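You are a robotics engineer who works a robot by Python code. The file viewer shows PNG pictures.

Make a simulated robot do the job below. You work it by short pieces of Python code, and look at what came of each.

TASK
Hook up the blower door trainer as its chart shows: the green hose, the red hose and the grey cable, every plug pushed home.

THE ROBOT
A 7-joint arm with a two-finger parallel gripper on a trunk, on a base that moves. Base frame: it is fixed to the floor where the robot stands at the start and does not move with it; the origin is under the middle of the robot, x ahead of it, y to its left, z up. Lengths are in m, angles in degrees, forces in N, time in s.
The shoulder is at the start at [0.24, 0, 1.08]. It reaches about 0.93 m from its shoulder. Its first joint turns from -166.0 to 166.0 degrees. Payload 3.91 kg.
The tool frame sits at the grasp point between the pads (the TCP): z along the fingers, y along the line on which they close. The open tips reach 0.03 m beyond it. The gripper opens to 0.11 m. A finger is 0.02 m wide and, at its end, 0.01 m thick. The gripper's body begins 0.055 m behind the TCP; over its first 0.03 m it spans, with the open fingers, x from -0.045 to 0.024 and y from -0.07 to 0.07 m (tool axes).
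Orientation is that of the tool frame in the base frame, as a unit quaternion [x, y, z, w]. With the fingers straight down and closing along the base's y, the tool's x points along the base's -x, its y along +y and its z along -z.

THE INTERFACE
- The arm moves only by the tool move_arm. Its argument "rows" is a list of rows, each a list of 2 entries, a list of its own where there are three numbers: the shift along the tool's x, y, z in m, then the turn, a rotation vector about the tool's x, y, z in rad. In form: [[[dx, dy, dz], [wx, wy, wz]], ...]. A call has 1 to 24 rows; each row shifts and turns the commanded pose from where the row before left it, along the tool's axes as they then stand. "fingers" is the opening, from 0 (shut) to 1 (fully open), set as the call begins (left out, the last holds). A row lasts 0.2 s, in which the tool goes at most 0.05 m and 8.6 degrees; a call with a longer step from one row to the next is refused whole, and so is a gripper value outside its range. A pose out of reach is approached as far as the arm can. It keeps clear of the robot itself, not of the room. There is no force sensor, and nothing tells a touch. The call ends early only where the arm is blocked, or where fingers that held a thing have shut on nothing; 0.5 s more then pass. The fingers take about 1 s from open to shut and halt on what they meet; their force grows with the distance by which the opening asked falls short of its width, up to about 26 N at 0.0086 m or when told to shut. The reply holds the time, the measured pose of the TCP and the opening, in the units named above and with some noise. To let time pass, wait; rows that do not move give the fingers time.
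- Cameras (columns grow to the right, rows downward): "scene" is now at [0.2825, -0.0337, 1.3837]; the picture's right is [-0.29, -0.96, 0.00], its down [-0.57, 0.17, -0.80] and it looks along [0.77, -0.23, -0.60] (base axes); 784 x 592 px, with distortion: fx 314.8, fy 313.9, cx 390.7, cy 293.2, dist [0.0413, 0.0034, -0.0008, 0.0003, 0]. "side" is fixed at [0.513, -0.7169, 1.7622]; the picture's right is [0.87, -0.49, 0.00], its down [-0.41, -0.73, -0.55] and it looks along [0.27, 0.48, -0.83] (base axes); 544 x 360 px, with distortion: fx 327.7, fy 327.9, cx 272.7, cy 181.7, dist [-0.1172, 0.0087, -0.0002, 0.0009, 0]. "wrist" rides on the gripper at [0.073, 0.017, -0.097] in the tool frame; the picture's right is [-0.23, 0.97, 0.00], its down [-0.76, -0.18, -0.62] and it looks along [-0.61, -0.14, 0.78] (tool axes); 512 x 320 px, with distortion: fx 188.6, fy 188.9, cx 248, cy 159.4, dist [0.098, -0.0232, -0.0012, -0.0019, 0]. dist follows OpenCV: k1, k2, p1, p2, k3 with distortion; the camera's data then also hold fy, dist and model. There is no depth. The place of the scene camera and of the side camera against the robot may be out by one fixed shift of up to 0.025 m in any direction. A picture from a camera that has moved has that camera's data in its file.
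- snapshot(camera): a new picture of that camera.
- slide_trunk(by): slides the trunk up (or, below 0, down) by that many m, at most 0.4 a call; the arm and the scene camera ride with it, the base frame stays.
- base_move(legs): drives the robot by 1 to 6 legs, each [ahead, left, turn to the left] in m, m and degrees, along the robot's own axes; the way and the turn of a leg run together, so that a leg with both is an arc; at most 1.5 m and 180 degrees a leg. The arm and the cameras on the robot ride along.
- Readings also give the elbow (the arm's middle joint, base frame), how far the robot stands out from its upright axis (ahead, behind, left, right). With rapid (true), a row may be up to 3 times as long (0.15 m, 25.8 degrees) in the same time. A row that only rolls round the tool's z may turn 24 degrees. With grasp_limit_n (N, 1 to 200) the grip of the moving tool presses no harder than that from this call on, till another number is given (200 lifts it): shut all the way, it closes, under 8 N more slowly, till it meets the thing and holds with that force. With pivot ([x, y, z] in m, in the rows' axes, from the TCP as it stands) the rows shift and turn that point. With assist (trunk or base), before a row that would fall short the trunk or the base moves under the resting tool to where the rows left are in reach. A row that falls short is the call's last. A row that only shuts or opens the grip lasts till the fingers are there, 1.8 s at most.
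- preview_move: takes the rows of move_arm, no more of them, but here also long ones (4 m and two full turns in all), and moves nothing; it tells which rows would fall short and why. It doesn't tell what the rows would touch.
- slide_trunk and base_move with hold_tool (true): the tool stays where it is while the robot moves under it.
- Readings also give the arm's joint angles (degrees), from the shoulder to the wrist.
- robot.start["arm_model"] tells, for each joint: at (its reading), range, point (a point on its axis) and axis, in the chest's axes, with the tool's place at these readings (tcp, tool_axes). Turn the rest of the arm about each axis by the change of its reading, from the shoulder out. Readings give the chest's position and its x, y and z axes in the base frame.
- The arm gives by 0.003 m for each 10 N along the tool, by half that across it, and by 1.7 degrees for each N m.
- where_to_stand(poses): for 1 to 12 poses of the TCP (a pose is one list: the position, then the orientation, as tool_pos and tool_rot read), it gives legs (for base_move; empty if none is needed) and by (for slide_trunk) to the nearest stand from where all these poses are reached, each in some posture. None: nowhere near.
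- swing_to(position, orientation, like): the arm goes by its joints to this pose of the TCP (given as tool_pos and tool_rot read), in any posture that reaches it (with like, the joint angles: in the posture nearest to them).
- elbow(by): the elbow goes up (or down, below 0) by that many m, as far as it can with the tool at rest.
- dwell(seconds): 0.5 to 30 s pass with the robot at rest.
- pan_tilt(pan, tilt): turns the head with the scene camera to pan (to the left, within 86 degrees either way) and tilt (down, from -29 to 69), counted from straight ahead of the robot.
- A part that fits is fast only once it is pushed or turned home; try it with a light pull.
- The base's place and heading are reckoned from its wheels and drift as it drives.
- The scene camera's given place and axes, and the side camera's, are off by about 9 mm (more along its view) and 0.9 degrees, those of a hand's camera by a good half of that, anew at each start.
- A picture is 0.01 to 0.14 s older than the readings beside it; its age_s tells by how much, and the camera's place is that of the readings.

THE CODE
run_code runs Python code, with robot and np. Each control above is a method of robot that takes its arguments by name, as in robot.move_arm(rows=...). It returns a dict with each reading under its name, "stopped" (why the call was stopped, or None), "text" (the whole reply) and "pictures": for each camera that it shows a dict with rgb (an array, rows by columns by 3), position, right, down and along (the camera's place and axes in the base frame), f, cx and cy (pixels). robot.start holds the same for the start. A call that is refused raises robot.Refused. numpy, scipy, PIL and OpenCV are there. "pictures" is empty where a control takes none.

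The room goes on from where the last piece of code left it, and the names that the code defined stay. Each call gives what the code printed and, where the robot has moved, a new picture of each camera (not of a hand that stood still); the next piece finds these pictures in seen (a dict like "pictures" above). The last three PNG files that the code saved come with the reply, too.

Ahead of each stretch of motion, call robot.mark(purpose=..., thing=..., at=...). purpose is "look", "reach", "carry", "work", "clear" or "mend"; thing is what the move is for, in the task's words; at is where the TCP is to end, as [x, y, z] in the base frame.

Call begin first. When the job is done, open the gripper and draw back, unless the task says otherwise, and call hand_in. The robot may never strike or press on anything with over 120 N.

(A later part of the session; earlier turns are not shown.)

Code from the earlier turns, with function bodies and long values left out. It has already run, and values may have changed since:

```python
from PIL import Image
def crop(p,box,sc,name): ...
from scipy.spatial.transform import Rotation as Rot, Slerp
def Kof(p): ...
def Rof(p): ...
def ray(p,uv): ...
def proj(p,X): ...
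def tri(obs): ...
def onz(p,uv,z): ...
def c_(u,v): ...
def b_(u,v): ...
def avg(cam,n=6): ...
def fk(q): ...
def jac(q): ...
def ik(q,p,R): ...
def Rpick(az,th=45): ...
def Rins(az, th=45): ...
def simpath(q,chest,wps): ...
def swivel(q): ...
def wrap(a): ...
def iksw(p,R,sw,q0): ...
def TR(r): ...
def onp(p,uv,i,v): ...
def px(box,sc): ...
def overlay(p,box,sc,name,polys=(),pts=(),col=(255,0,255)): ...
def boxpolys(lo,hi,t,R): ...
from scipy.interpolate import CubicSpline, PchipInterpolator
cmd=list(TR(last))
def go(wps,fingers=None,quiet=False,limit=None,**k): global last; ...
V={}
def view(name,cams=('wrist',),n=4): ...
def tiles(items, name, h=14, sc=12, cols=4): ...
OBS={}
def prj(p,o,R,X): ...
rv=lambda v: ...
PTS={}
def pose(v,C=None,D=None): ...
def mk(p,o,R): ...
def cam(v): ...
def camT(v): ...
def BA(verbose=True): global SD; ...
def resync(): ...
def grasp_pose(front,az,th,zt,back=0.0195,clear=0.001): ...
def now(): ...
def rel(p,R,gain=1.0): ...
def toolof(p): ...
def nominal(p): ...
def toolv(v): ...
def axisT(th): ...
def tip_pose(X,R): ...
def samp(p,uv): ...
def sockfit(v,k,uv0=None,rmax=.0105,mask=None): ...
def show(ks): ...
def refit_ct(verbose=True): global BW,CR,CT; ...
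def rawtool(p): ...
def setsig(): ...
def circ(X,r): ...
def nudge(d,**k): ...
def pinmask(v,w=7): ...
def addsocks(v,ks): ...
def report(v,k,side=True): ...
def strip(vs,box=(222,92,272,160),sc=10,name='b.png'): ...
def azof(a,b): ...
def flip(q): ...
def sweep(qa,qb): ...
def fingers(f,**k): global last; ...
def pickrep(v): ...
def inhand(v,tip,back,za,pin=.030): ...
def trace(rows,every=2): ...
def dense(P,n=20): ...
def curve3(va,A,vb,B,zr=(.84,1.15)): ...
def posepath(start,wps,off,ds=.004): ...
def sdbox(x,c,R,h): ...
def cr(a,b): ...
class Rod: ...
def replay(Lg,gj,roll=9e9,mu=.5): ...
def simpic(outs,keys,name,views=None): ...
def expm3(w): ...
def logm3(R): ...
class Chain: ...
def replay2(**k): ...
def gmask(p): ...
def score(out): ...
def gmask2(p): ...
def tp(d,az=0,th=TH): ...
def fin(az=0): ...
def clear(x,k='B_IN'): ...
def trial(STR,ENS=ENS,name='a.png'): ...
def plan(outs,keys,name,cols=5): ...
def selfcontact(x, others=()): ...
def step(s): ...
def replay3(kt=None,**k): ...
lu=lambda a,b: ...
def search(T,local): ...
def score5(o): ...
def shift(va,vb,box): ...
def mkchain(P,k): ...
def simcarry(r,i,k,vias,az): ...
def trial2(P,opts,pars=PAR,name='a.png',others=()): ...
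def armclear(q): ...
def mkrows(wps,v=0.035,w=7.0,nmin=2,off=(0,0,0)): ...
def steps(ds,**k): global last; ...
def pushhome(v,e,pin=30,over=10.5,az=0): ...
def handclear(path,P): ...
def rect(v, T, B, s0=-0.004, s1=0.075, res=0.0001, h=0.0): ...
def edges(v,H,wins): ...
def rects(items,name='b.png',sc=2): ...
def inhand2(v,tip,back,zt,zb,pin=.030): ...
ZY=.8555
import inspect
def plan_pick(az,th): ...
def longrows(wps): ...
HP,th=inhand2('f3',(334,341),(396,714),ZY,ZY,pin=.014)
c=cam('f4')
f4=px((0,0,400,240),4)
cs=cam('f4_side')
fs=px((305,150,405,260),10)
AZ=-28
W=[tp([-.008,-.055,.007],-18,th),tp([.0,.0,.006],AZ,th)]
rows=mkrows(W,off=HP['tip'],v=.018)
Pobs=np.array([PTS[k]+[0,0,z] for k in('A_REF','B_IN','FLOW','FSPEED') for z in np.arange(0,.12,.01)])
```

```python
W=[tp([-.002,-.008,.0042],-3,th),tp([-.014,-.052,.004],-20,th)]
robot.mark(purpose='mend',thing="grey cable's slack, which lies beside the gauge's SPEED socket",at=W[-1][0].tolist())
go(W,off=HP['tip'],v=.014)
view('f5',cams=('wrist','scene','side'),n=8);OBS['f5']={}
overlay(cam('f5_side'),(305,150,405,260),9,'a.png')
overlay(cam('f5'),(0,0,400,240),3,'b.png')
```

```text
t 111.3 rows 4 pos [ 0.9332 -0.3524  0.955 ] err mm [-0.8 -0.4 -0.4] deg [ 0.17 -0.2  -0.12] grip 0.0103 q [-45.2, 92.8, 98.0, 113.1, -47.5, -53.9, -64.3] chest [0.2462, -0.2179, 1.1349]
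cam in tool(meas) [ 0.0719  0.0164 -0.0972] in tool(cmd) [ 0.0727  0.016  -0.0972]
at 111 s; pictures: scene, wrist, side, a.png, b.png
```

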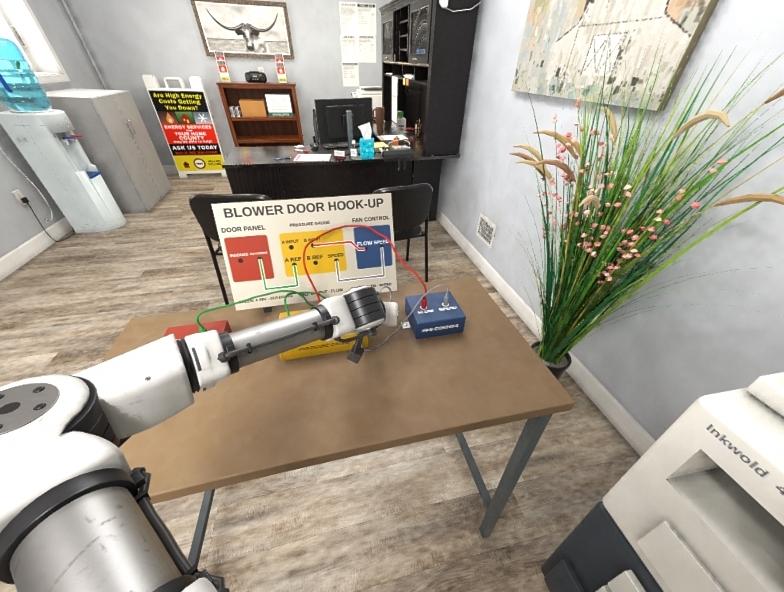

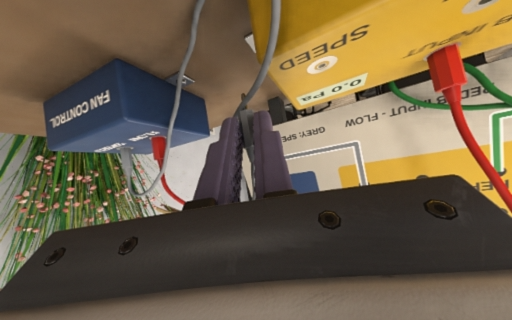

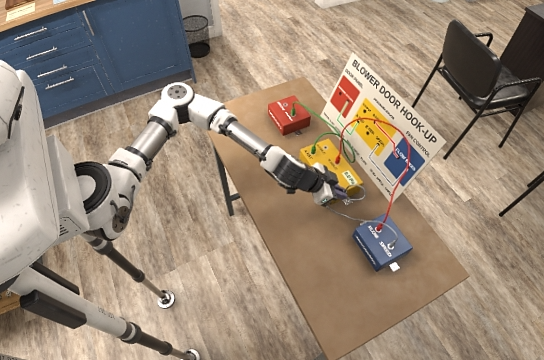

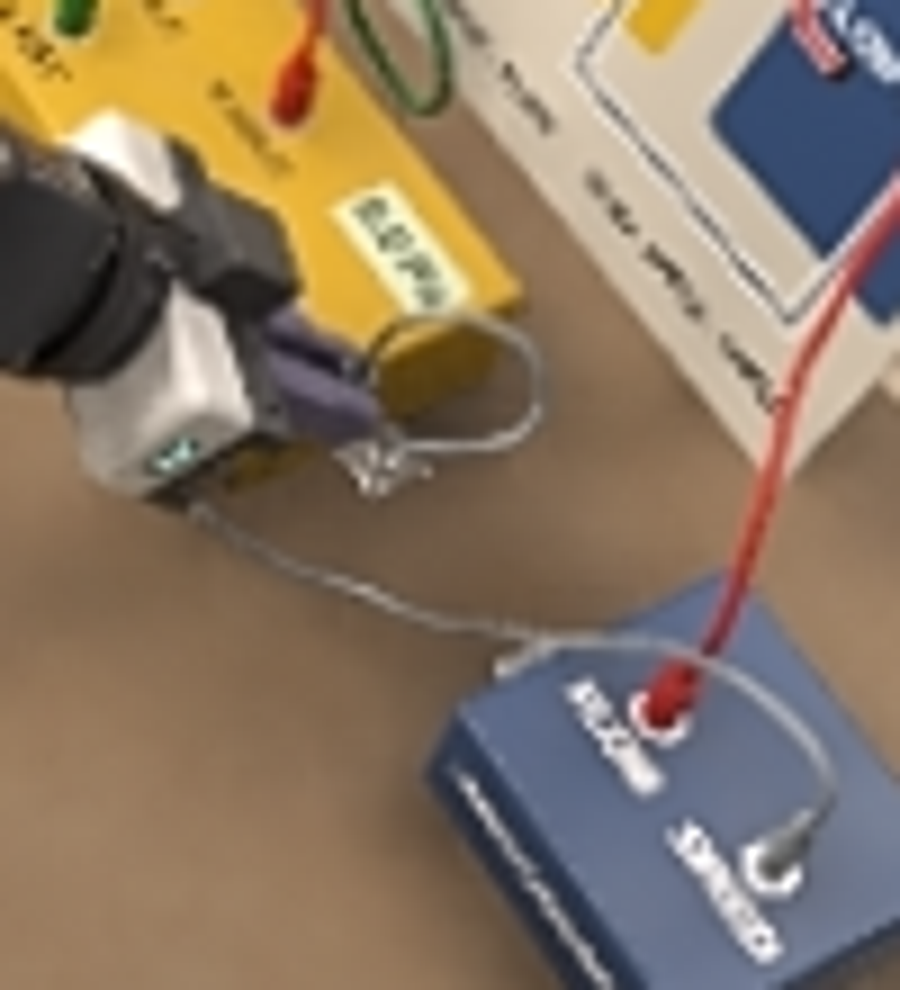

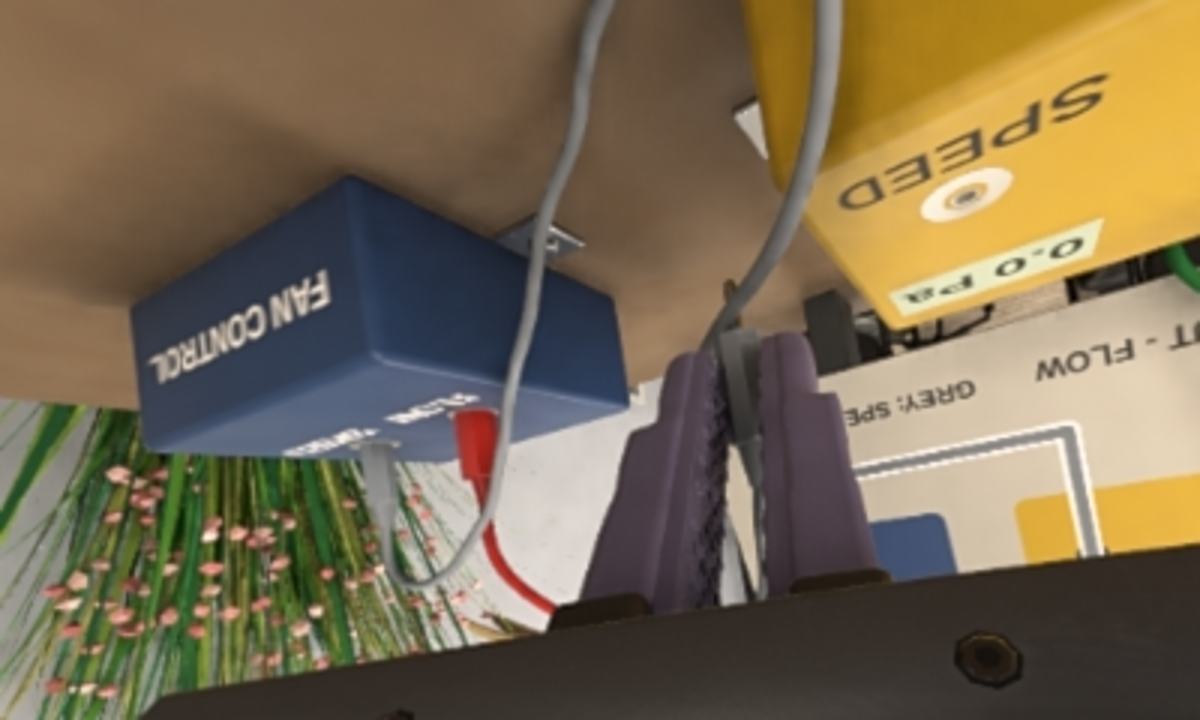

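```python
print([k for k in V if '_' in k])
overlay(cam('d4_scene'),(130,280,570,500),3,'a.png')
overlay(cam('f1_scene'),(200,270,480,460),5,'b.png')
overlay(cam('f1_side'),(235,140,415,280),7,'c.png')
import shutil;print(shutil.which('gcc'))
```

```text
['a1_scene', 'a1_side', 'a2_scene', 'a2_side', 'a3_scene', 'a5_scene', 'a5_side', 'a6_scene', 'a6_side', 'a7_side', 'a8_side', 'a9_side', 'a10_side', 'a11_side', 'a14_scene', 'a14_side', 'a15_scene', 'a15_side', 'b1_scene', 'b1_side', 'b4_side', 'b4_scene', 'b5_scene', 'b5_side', 'b6_side', 'b6_scene', 'b7_side', 'b7_scene', 'b10_side', 'b13_scene', 'b13_side', 'c1_scene', 'c1_side', 'c4_side', 'c4_scene', 'c8_scene', 'c8_side', 'd1_scene', 'd1_side', 'd2_scene', 'd4_side', 'd4_scene', 'd8_scene', 'd8_side', 'e1_scene', 'e1_side', 'e2_scene', 'e4_side', 'e4_scene', 'e9_scene', 'e9_side', 'e10_scene', 'e10_side', 'f1_scene', 'f1_side', 'f2_scene', 'f3_scene', 'f4_scene', 'f4_side', 'f5_scene', 'f5_side']
None
at 111 s; pictures: a.png, b.png, c.png
```

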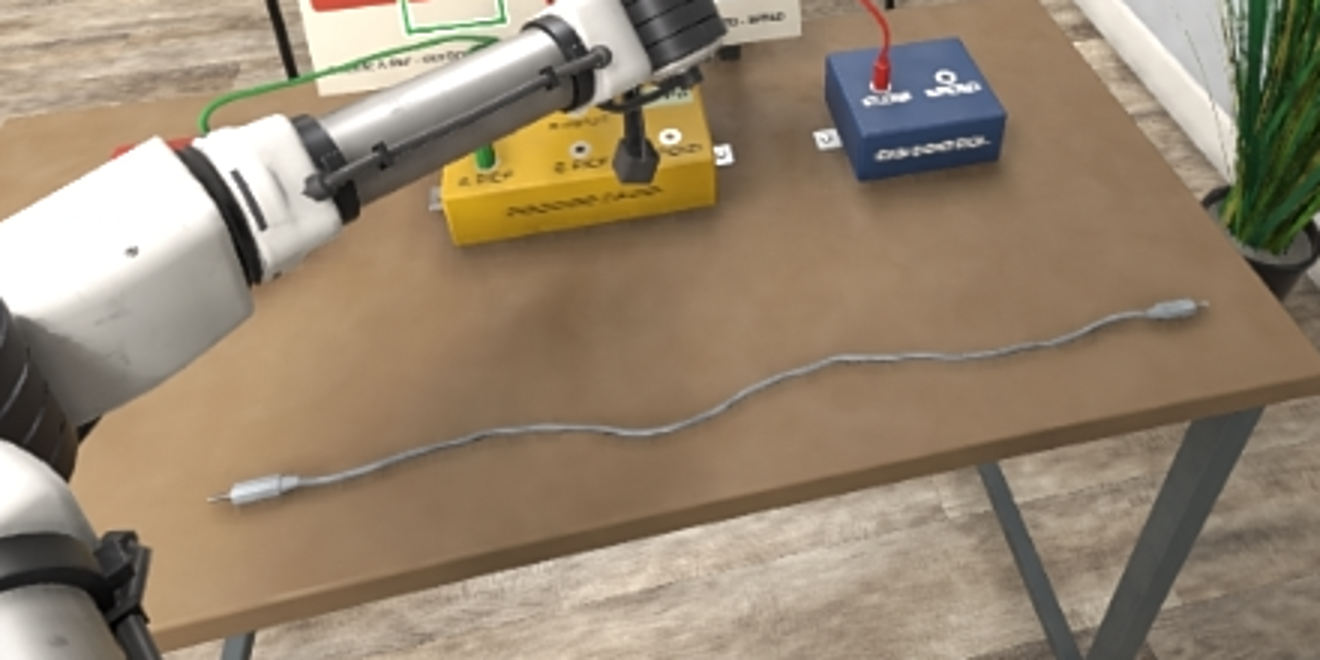

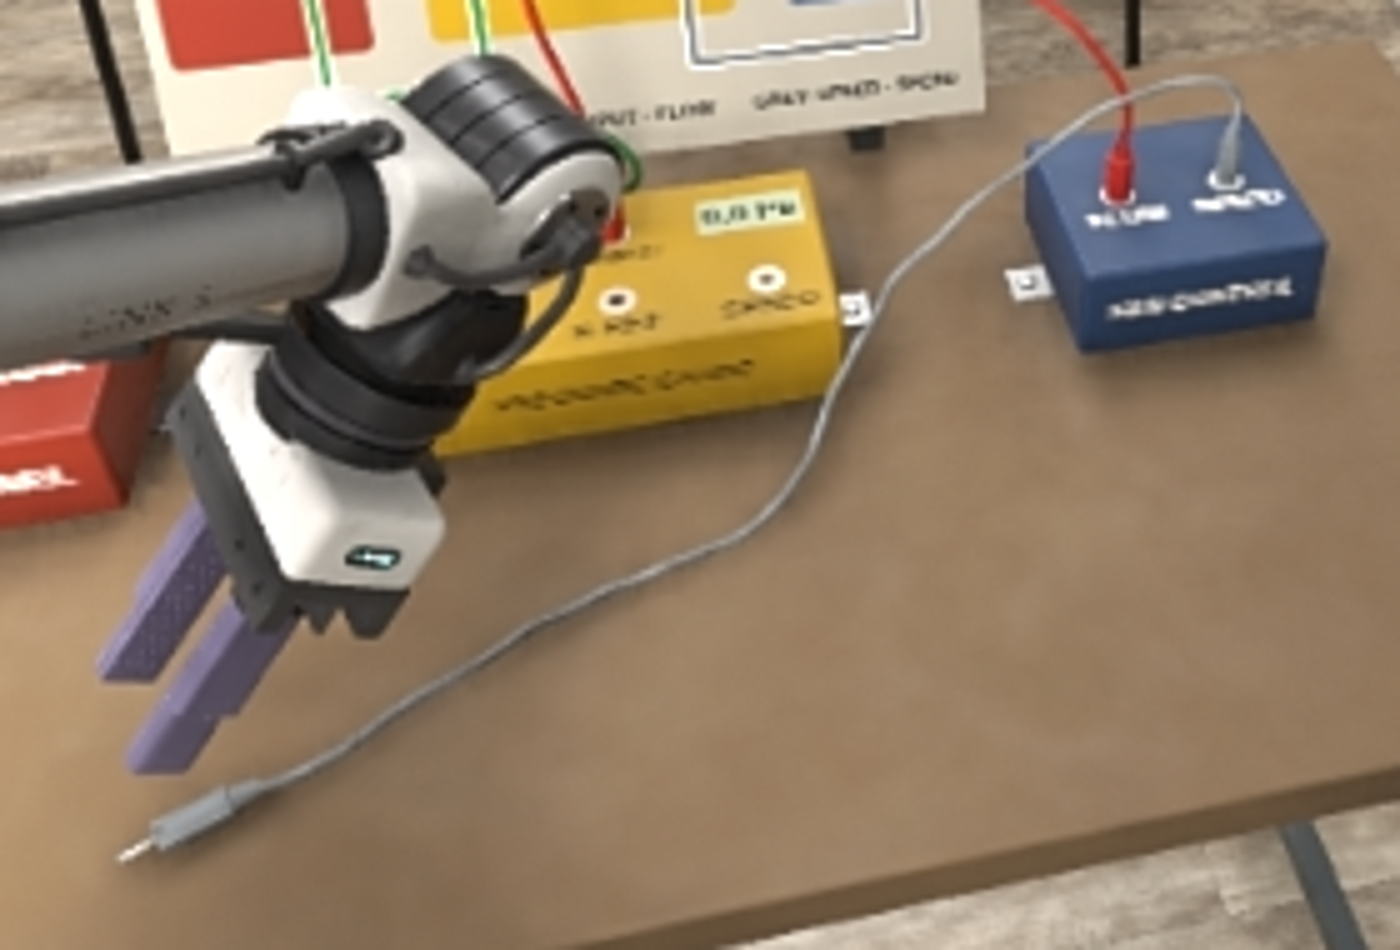

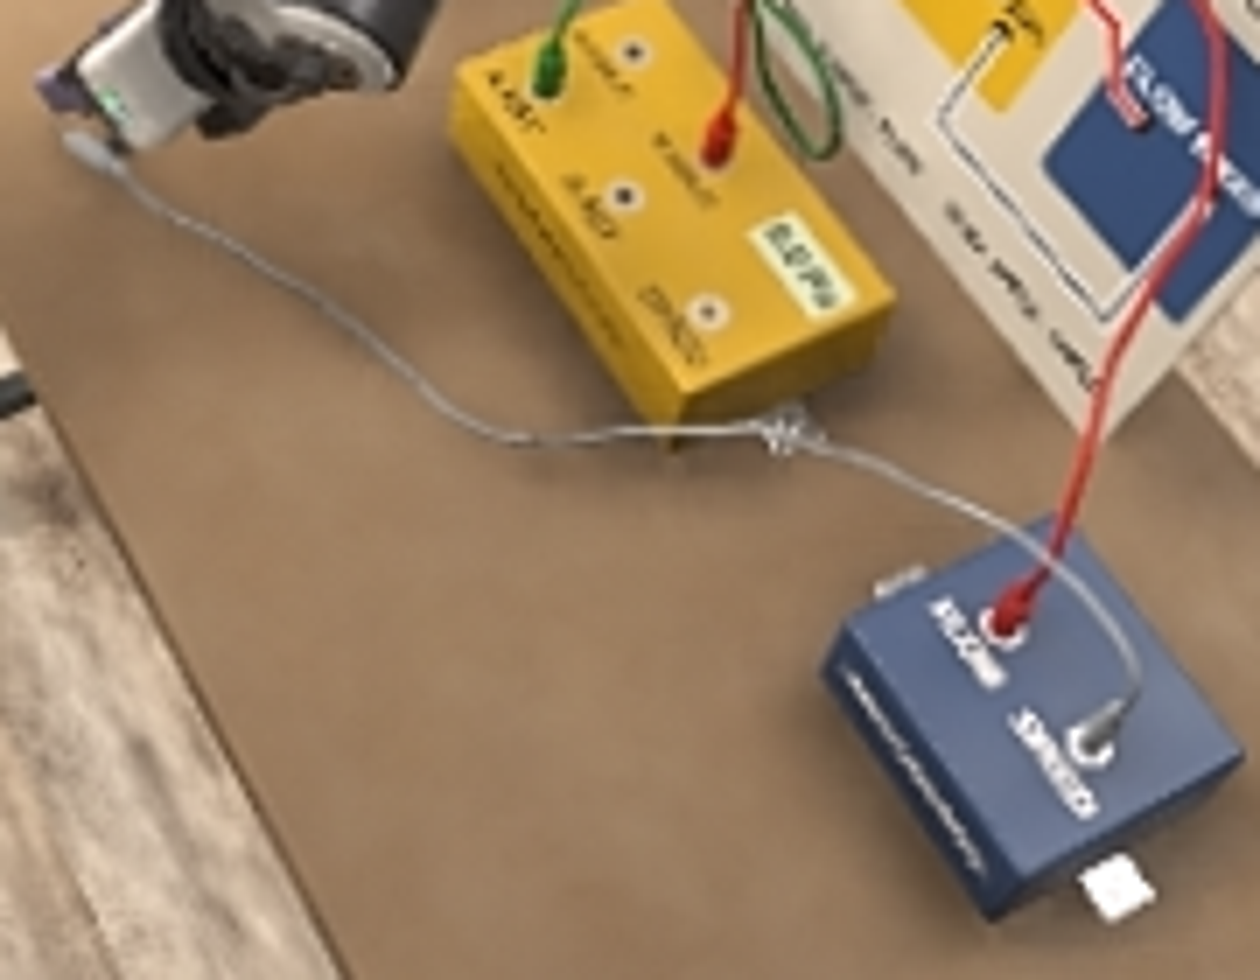

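```python
import time
f3_=px((130,280,570,500),3);c=cam('d4_scene')
uv0=[(1146,313),(1120,316),(1095,324),(1075,335),(1050,344),(1010,351),(970,357),(930,356),(890,357),(840,358),(810,367),(780,378),(750,390),(725,406),(700,419),(670,429),(645,433),(610,431),(570,427),(540,428),(495,432),(460,441),(420,452),(385,464),(350,475),(320,480),(299,482)]
P0=np.array([onz(c,f3_(*u),ZY if i in(0,len(uv0)-1) else .8525) for i,u in enumerate(uv0)])
s_=np.r_[0,np.cumsum(np.linalg.norm(np.diff(P0,axis=0),axis=1))];print('L',s_[-1])
NS=26;P0=PchipInterpolator(s_,P0)(np.linspace(0,s_[-1],NS+1));D0=np.diff(P0,axis=0);LS=s_[-1]/NS
azL0=azof(onz(c,f3_(207,499),ZY),onz(c,f3_(282,485),ZY));print(azL0)
T0=np.r_[D0[:1],D0[:-1]+D0[1:],D0[-1:]];T0/=np.linalg.norm(T0,axis=1)[:,None]
SUB=6;AM=np.clip((np.arange(1,NS*SUB+1)/SUB)[:,None]-np.arange(NS)[None],0,1)
def hat(v):
    H=np.zeros(v.shape[:-1]+(3,3));H[...,0,1]=-v[...,2];H[...,0,2]=v[...,1];H[...,1,0]=v[...,2];H[...,1,2]=-v[...,0];H[...,2,0]=-v[...,1];H[...,2,1]=v[...,0];return H
def sdb(P,cn,R,h):
    q=(P-cn)@R;d=np.abs(q)-h;o=np.maximum(d,0);n=np.linalg.norm(o,axis=1);ins=n<1e-9
    g=o/np.maximum(n,1e-9)[:,None];g[ins]=np.eye(3)[d[ins].argmax(1)]
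    return np.where(ins,d.max(1),n),(g*np.sign(q))@R.T
Rb=Rot.from_euler('z',-3,degrees=True).as_matrix()
STAT=[(np.array([.94,-.23,.7495]),np.eye(3),np.array([.5,.8,.1])),(np.array([.9378,-.3366,.877])+Rb@[.055,.10,0],Rb,np.array([.055,.10,.028])),(np.array([.990,-.528,.877]),Rb,np.array([.05,.065,.028]))]
AXT=(HP['tip']-HP['b'])/np.linalg.norm(HP['tip']-HP['b']);BOOT=HP['tip']-.051*AXT;RPL=np.stack([AXT,[0,1,0],np.cross(AXT,[0,1,0])],1)
def handboxes(t,R):
    return [(t+R@(HP['tip']-.007*AXT),R@RPL,np.array([.007,.0016,.0016])),(t+R@(HP['tip']-.027*AXT),R@RPL,np.array([.013,.005,.005])),(t+R@[0,0,-.0125],R,np.array([.01,.016,.0425])),(t+R@[-.0105,0,-.095],R,np.array([.0345,.07,.04]))]
def rodpts(Rs,p0):return p0+AM@np.einsum('nij,nj->ni',Rs,D0)
def rodstep(st,pR,RR,pL,RL,par,boxes,it=8):
    Lg,g,mu=par[:3];k=1/LS;w=LS/SUB/Lg**3;kc=3e6;ke=3e7
    Rs,Pp=st['R'].copy(),st['P'];K=k*(np.eye(3)+(g-1)*T0[:,:,None]*T0[:,None,:])
    for _ in range(it):
        E=np.einsum('nij,nj->ni',Rs,D0);P=pR+AM@E;G=-hat(E)
        Ra=np.concatenate([RR[None],Rs,RL[None]]);ph=Rot.from_matrix(np.einsum('nji,njk->nik',Ra[:-1],Ra[1:])).as_rotvec()
        Rm=Ra[:-1]@Rot.from_rotvec(ph/2).as_matrix();M=np.einsum('nij,njk,nk->ni',Rm,K,ph);Kw=Rm@K@Rm.transpose(0,2,1)
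        gr=M[:-1]-M[1:];H=np.zeros((NS,3,NS,3));i=np.arange(NS);H[i,:,i,:]=Kw[:-1]+Kw[1:]+np.eye(3)*k*.01;H[i[:-1],:,i[1:],:]=-Kw[1:-1];H[i[1:],:,i[:-1],:]=-Kw[1:-1]
        F=np.zeros_like(P);F[:,2]=w;S=np.tile(np.eye(3)*w/.08,(len(P),1,1));F+=(P-Pp)*w/.3
        F[-1]+=ke*(P[-1]-pL);S[-1]+=ke*np.eye(3)
        for bi,(cn,R,h) in enumerate(STAT+boxes):
            d,n=sdb(P,cn,R,h);d=d-.0022
            if bi>=len(STAT):d[-2*SUB:]=1
            a=np.where(d<.006)[0]
            if len(a)==0:continue
            d=d[a];n=n[a];eps=.0003;sq=np.sqrt(d*d+eps*eps);fn=kc*.5*(sq-d)*np.clip(1-d/.006,0,1)**4*.1;kn=kc*.05*(1-d/sq)+fn/.001
            nn=n[:,:,None]*n[:,None,:];F[a]-=fn[:,None]*n;S[a]+=kn[:,None,None]*nn
            if bi<len(STAT):
                u=np.einsum('nij,nj->ni',np.eye(3)-nn,P[a]-Pp[a]);kf=mu*np.minimum(fn,w*40)/np.sqrt((u*u).sum(1)+.0003**2)
                F[a]+=kf[:,None]*u;S[a]+=kf[:,None,None]*(np.eye(3)-nn)
        Fs=AM.T@F;gr+=np.einsum('nji,nj->ni',G,Fs)
        SS=(AM.T@(AM[:,:,None]*S.reshape(-1,1,9)).reshape(len(P),-1)).reshape(NS,NS,3,3)
        H+=(G.transpose(0,2,1)[:,None]@SS@G[None]).transpose(0,2,1,3)
        dx=-np.linalg.solve(H.reshape(3*NS,-1),gr.ravel()).reshape(NS,3)
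        mv=np.abs(AM@np.einsum('nij,nj->ni',G,dx)).max();dx*=min(1,.003/max(mv,1e-9))
        Rs=Rot.from_rotvec(dx).as_matrix()@Rs
    return {'R':Rs,'P':rodpts(Rs,pR)}
def densify(p0,R0,wps,ds=.005):
    sv=list(cmd);cmd[0],cmd[1]=p0,R0
    try:rows=mkrows(wps,off=HP['tip'],v=ds,w=2)
    finally:cmd[0],cmd[1]=sv
    out=[];p,R=p0,R0
    for d,w in rows:p=p+R@d;R=R@rv(w);out.append((p,R))
    return out
RRt=toolv('e9')[1]@toolv('e3')[1].T;pRt=PTS['FSPEED']+[0,0,.037]
t3,R3=V['f3']['cmd'];X=PTS['SPEED'].copy()
path4=densify(t3,R3,[(t3+[.005,-.012,.045],R3),tp([-.06,.035,.09],0,th),tp([-.003,.003,.035],0,th),toolv('f4')],.008)
path5=densify(*toolv('f4'),[tp([-.002,-.008,.003],-3,th),toolv('f5')],.002)
def runpath(st,path,par,RL0,it=6,settle=3):
    for t,R in path+[path[-1]]*settle:st=rodstep(st,pRt,RRt,t+R@BOOT,R@R3.T@RL0,par,handboxes(t,R),it)
    return st
def simall(par):
    a=np.radians(109);RL0=Rot.from_rotvec(np.radians(par[3])*np.array([np.cos(a),np.sin(a),0])).as_matrix()@Rot.from_euler('z',109-azL0,degrees=True).as_matrix()
    st={'R':np.tile(np.eye(3),(NS,1,1))};st['P']=rodpts(st['R'],P0[0]);pL=toolv('f3')[0]+toolv('f3')[1]@BOOT
    for u in list(np.linspace(0,1,30))+[1]*3:
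        st=rodstep(st,P0[0]+(pRt-P0[0])*u+[0,0,.06*np.sin(np.pi*u)],rv(Rot.from_matrix(RRt).as_rotvec()*u),P0[-1]+(pL-P0[-1])*min(1,u*1.2),rv(Rot.from_matrix(RL0).as_rotvec()*u),par,[],7)
    s4=runpath(st,path4,par,RL0);s5=runpath(s4,path5,par,RL0,4)
    return st,s4,s5,RL0
t0=time.time();res=simall((.09,1,.5,0));print(time.time()-t0)
def showsim(res,fn='a.png'):
    out=Image.new('RGB',(1500,1400))
    for j,(v,s) in enumerate(zip(('f1','f4','f5'),res[:3])):
        out.paste(overlay(cam(v+'_side'),(285,140,410,265),4,None,polys=[s['P']]),(500*j,0))
        out.paste(overlay(cam(v+'_scene'),(330,270,455,395),4,None,polys=[s['P']]),(500*j,500))
        if j:out.paste(overlay(cam(v),(0,0,375,200),2,None,polys=[s['P']]),(750*(j-1),1000))
    out.save(fn)
showsim(res)
```

```text
L 0.589758858041335
85.21836601410473
0.5043826103210449
at 111 s; pictures: a.png
```

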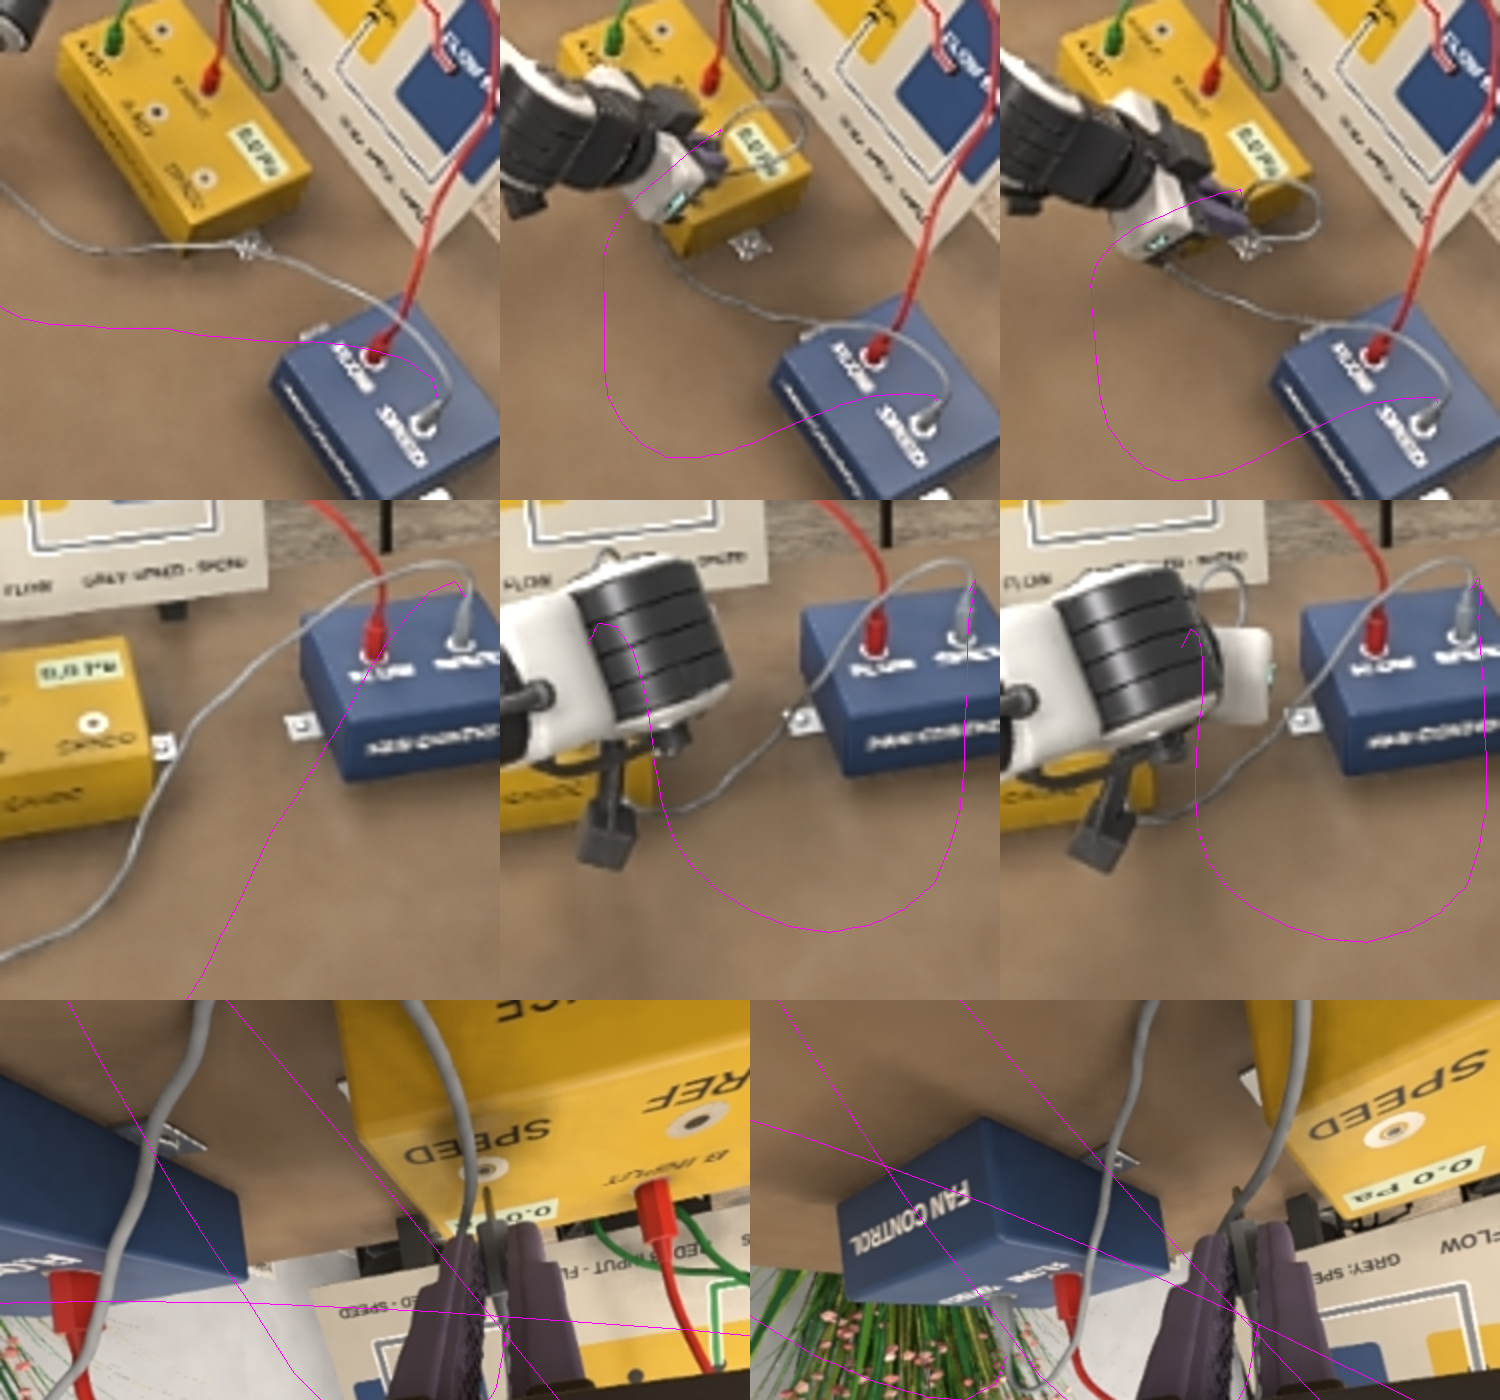

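```python
def cv_(f,l):return np.array([f(*u) for u in l])
OC={0:[('f1_scene',cv_(px((200,270,480,460),5),[(1240,100),(1200,78),(1130,98),(1060,140),(980,195),(895,275),(850,355),(815,445),(750,530),(640,577),(530,628),(400,705),(320,762)])),
       ('f1_side',cv_(px((235,140,415,280),7),[(1135,670),(1100,605),(1040,550),(940,495),(870,458),(740,428),(630,430),(520,440),(440,405),(330,305),(220,238),(160,208)]))],
    1:[('f4_side',cv_(px((305,150,405,260),10),[(920,860),(860,785),(770,730),(660,708),(490,693),(400,655),(290,612),(220,550),(188,475),(365,335),(430,325),(500,295),(555,255),(565,210),(490,155),(400,180),(355,235)])),
       ('f4_scene',cv_(px((330,270,470,370),9),[(1060,165),(1020,133),(940,160),(830,245),(750,370),(690,440),(620,530),(520,615),(480,668),(400,700),(320,700),(245,110)])),
       ('f4',cv_(px((0,0,400,240),4),[(820,0),(880,110),(925,230),(940,340),(922,470),(410,0),(385,130),(310,240),(280,390),(230,510),(180,710),(20,855)]))],
    2:[('f5_side',cv_(px((305,150,405,260),9),[(828,780),(760,700),(660,645),(520,633),(430,620),(330,578),(260,550),(200,510),(420,447),(490,443),(538,400),(520,345),(450,315),(390,335)])),
       ('f5',cv_(px((0,0,400,240),3),[(828,0),(820,110),(795,210),(755,280),(715,330),(600,0),(580,110),(540,230),(525,340),(495,490),(430,585)]))]}
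CAMS={v:cam(v) for j in OC for v,_ in OC[j]}
def curveerr(P,j):
    es=[]
    for v,uv in OC[j]:
        q=proj(CAMS[v],P);a=q[:-1];b=q[1:]-a;t=np.clip(((uv[:,None]-a)*b).sum(-1)/np.maximum((b*b).sum(-1),1e-9),0,1)
        d=np.linalg.norm(uv[:,None]-a-t[...,None]*b,axis=-1);d[:,np.linalg.norm(b,axis=1)>30]=1e3
        es+=list(np.minimum(d.min(1)*(3 if '_' in v else .7),60))
    return np.sqrt(np.mean(np.square(es)))
src=inspect.getsource(rodstep).replace("T0[:,:,None]*T0[:,None,:])","T0[:,:,None]*T0[:,None,:]);K[[0,-1]]*=par[4]");exec(src);RODSRC=src
rng=np.random.default_rng(0);FITS=[];t0=time.time()
while time.time()-t0<50:
    par=(rng.uniform(.09,.22),np.exp(rng.uniform(-1.2,1.2)),rng.uniform(.3,1.2),rng.uniform(-150,150),rng.uniform(1,4))
    r=simall(par);FITS.append((par,[curveerr(r[j]['P'],j) for j in range(3)]))
for key in(lambda x:sum(x[1]),lambda x:x[1][0]):
    for p,e_ in sorted(FITS,key=key)[:8]:print(np.round(p,3),np.round(e_,1))
    print()
showsim(simall(min(FITS,key=lambda x:sum(x[1]))[0]))
```

```text
[  0.131   1.679   1.111 -47.477   1.717] [12.1 14.8 10.1]
[   0.121    2.538    0.503 -112.634    1.865] [28.1 31.5 26.6]
[  0.107   1.721   0.552 -92.815   3.589] [32.6 31.1 26.8]
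[  0.1     0.544   0.817 -31.744   3.976] [36.8 30.6 26.3]
[  0.113   2.391   0.787 -60.086   2.268] [27.8 21.  45.4]
[ 0.14   3.298  1.183 55.663  2.951] [11.7 47.1 41.2]
[  0.144   2.146   0.864 137.723   2.108] [13.6 43.7 43.1]
[ 0.14   0.658  1.195 84.357  2.457] [11.  46.9 43.5]

[ 0.135  0.846  1.169 18.67   1.777] [ 6.2 50.6 49.7]
[  0.135   3.28    0.584 -95.186   3.64 ] [ 6.5 51.1 50.2]
[  0.141   0.36    0.729 -21.438   2.271] [ 6.7 51.1 50.1]
[  0.113   1.814   0.378 -22.243   2.19 ] [ 9.  50.2 49.5]
[  0.133   0.459   0.907 -41.153   1.99 ] [ 9.8 50.9 50. ]
[  0.13    0.576   1.077 114.392   2.532] [10.1 49.8 49.4]
[ 0.14   0.658  1.195 84.357  2.457] [11.  46.9 43.5]
[  0.13    0.967   1.101 130.213   2.073] [11.1 49.4 48.9]
at 111 s; pictures: a.png
```

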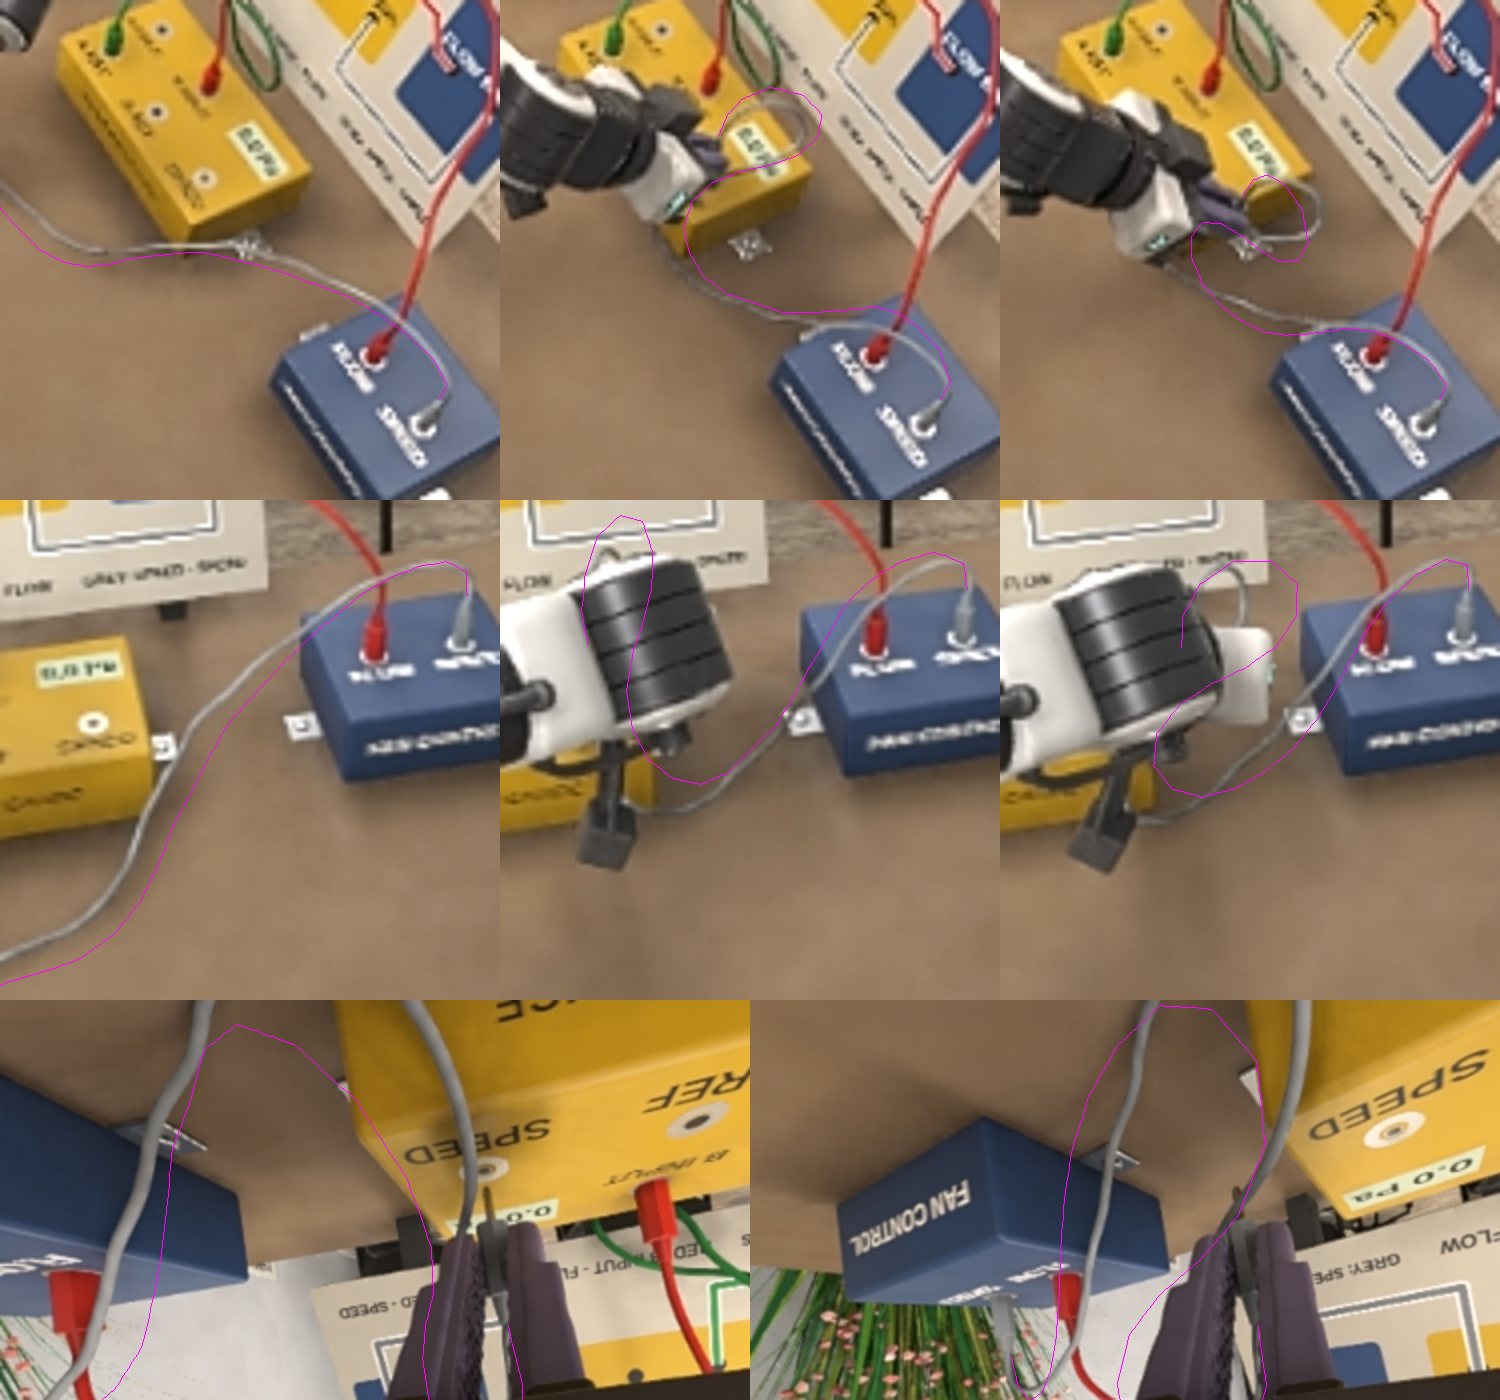

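```python
src=RODSRC.replace("        gr=M[:-1]-M[1:]","        du=ph-st.get('ph',0*ph);kj=par[5]/np.sqrt(du*du+.0015**2);M=M+np.einsum('nij,nj->ni',Rm,kj*du);Kw=Kw+(Rm*kj[:,None,:])@Rm.transpose(0,2,1)\n        gr=M[:-1]-M[1:]").replace("return {'R':Rs,","Ra=np.concatenate([RR[None],Rs,RL[None]]);ph=Rot.from_matrix(np.einsum('nji,njk->nik',Ra[:-1],Ra[1:])).as_rotvec()\n    return {'ph':ph,'R':Rs,")
exec(src)
FITS=[];t0=time.time();lo=np.array([.09,.5,.3,-130,1,0]);hi=np.array([.17,3.5,1.4,30,4,2.5])
pop=[(np.array([.131,1.68,1.11,-47.5,1.72,0.]),[12,15,10])]
sc_=lambda x:x[1][0]*.5+x[1][1]+x[1][2]
while time.time()-t0<100:
    b=sorted(pop,key=sc_)[:5];p=np.clip(b[rng.integers(len(b))][0]+rng.normal(size=6)*(hi-lo)*rng.choice([.05,.12]),lo,hi)
    r=simall(p);pop.append((p,[curveerr(r[j]['P'],j) for j in range(3)]))
for p,e_ in sorted(pop,key=sc_)[:10]:print(np.round(p,3),np.round(e_,1))
showsim(simall(min(pop,key=sc_)[0]))
```

```text
[  0.121   1.749   1.233 -57.434   1.555   0.214] [33.2  6.7  4.8]
[  0.125   1.479   1.019 -67.969   1.89    0.357] [26.6  8.4  7.3]
[  0.126   1.649   1.217 -49.868   1.476   0.024] [26.  10.9  5.2]
[  0.121   1.484   1.4   -50.846   2.079   0.359] [29.9  9.   5.8]
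[  0.122   1.402   1.398 -51.464   2.074   0.355] [29.3  9.1  6.3]
[  0.121   1.447   1.4   -41.719   1.714   0.51 ] [33.7  8.   5.2]
[  0.12    1.564   1.4   -45.405   1.817   0.303] [32.2  9.2  5.2]
[  0.121   1.592   1.265 -45.959   1.511   0.108] [32.   8.9  5.6]
[  0.115   1.442   1.162 -43.052   2.056   0.175] [32.8  8.9  5.3]
[  0.119   1.519   1.4   -46.306   2.121   0.453] [32.1  8.9  5.6]
at 111 s; pictures: a.png
```

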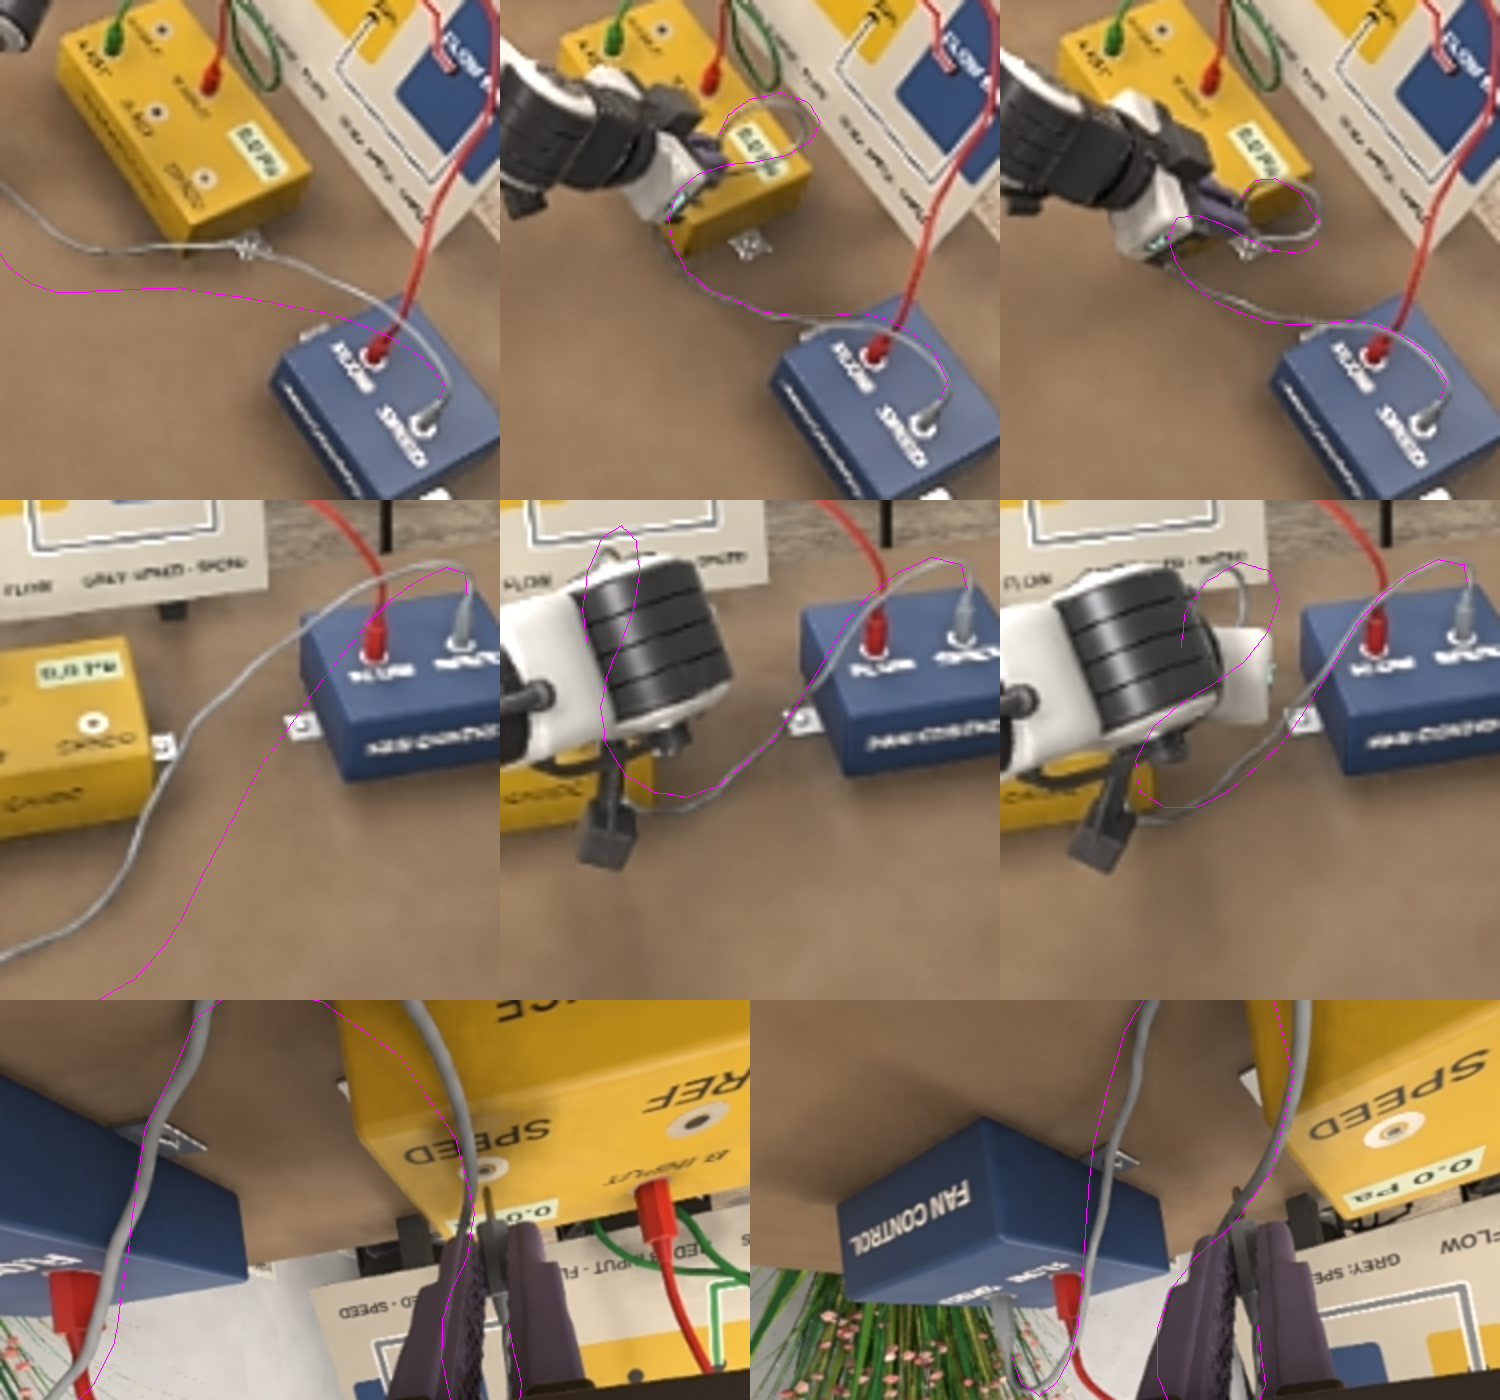

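```python
ens=[sorted(pop,key=sc_)[i][0] for i in(0,1,2,5)]
p=ens[0].copy();p[3]-=25;ens.append(p);p=ens[0].copy();p[3]+=15;ens.append(p)
ENS=[(p,simall(p)) for p in ens];print([[round(curveerr(r[j]['P'],j),1) for j in(1,2)] for p,r in ENS])
def trial(Wc,az):
    path=densify(*toolv('f5'),Wc,.003);p2=densify(*Wc[-1],[tp([0,0,-.014],az,th)],.002);out=[]
    for p,r in ENS:
        s=runpath(r[2],path,p,r[3],5);s2=runpath(s,p2,p,r[3],5)
        o=[np.linalg.norm((x['P'][:-5*SUB]-X)[:,:2],axis=1).min()*1e3 for x in(s,s2)]
        out.append('%2.0f/%2.0f/%2.0f'%(*o,(sdb(s2['P'][:-5*SUB],*handboxes(*p2[-1])[2])[0].min()-.0022)*1e3))
    return out
for a_ in(-20,-30,-40,-50):print('direct',a_,trial([tp([0,0,.005],a_,th)],a_))
for a_ in(-30,-45):
    print('via far',a_,trial([tp([.025,-.03,.008],a_,th),tp([0,0,.005],a_,th)],a_))
    print('via up',a_,trial([tp([-.007,-.03,.04],a_,th),tp([0,0,.005],a_,th)],a_))
    print('yaw first',a_,trial([tp([-.012,-.05,.005],a_,th),tp([0,0,.005],a_,th)],a_))
```

```text
[[np.float64(6.7), np.float64(4.8)], [np.float64(8.4), np.float64(7.3)], [np.float64(10.9), np.float64(5.2)], [np.float64(8.0), np.float64(5.2)], [np.float64(47.3), np.float64(45.6)], [np.float64(10.5), np.float64(6.3)]]
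direct -20 ['39/47/54', '36/40/18', '61/56/57', '36/40/15', '65/65/52', '39/45/22']
direct -30 ['58/61/56', '39/52/31', '66/61/56', '39/51/29', '69/69/54', '42/51/31']
direct -40 ['69/69/56', '42/61/57', '72/65/57', '52/58/42', '72/72/57', '54/62/46']
direct -50 ['79/82/58', '55/71/58', '79/81/61', '61/72/52', '75/74/61', '77/83/57']
via far -30 ['75/86/50', '80/83/53', '64/61/50', '55/61/37', '69/69/54', '64/55/45']
via up -30 ['65/62/55', '31/32/17', '73/88/42', '42/57/33', '69/69/54', '38/41/22']
yaw first -30 ['62/61/55', '41/53/40', '68/60/56', '39/52/29', '69/69/54', '43/53/33']
via far -45 ['84/83/57', '79/80/60', '86/81/60', '75/70/52', '74/73/59', '75/68/56']
via up -45 ['84/83/57', '32/33/17', '81/81/60', '74/70/52', '74/73/59', '82/83/57']
yaw first -45 ['75/70/56', '71/80/59', '77/78/40', '76/70/52', '74/73/59', '75/66/57']
at 111 s; pictures: none, as the robot has not moved
```

```python
AZ=-37
W=[tp([.006,-.028,.008],-31,th),tp([.0003,.0008,.005],AZ,th)]
print(trial(W,AZ),handclear(W+[tp([0,0,-.014],AZ,th)],Pobs))
r=robot.preview_move(rows=longrows(W+[tp([0,0,-.025],AZ,th)]));print(r['text'])
if 'every row' in r['text']:
    robot.mark(purpose='carry',thing="grey cable's plug to the gauge's SPEED socket",at=W[-1][0].tolist())
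    go(W,off=HP['tip'],v=.014)
    view('f6',cams=('wrist','scene','side'),n=8);OBS['f6']={}
    e=report('f6','SPEED')
```

```text
['73/85/52', '45/65/56', '71/65/57', '50/59/40', '71/70/56', '56/60/45'] 0.05079824761372767
every row is in reach
t 112.6 rows 5 pos [ 0.9536 -0.2927  0.9541] err mm [ 1.9  0.3 -2.3] deg [ 0.06 -0.35  0.36] grip 0.0103 q [-53.4, 97.3, 101.6, 106.4, -73.0, -32.4, -27.9] chest [0.2462, -0.2179, 1.1351]
cam in tool(meas) [ 0.074   0.0165 -0.0981] in tool(cmd) [ 0.0752  0.0171 -0.0954]
SPEED [ 0.9702 -0.3083  0.9058] tip - socket [1.7532 1.5228 2.1062] front [ 1.6956  1.5258 16.1061] axis [ 0.0041 -0.0002 -1.    ] tool-cmd [ 1.1521  0.5826 -2.975 ]
at 113 s; pictures: scene, wrist, side, a.png
```

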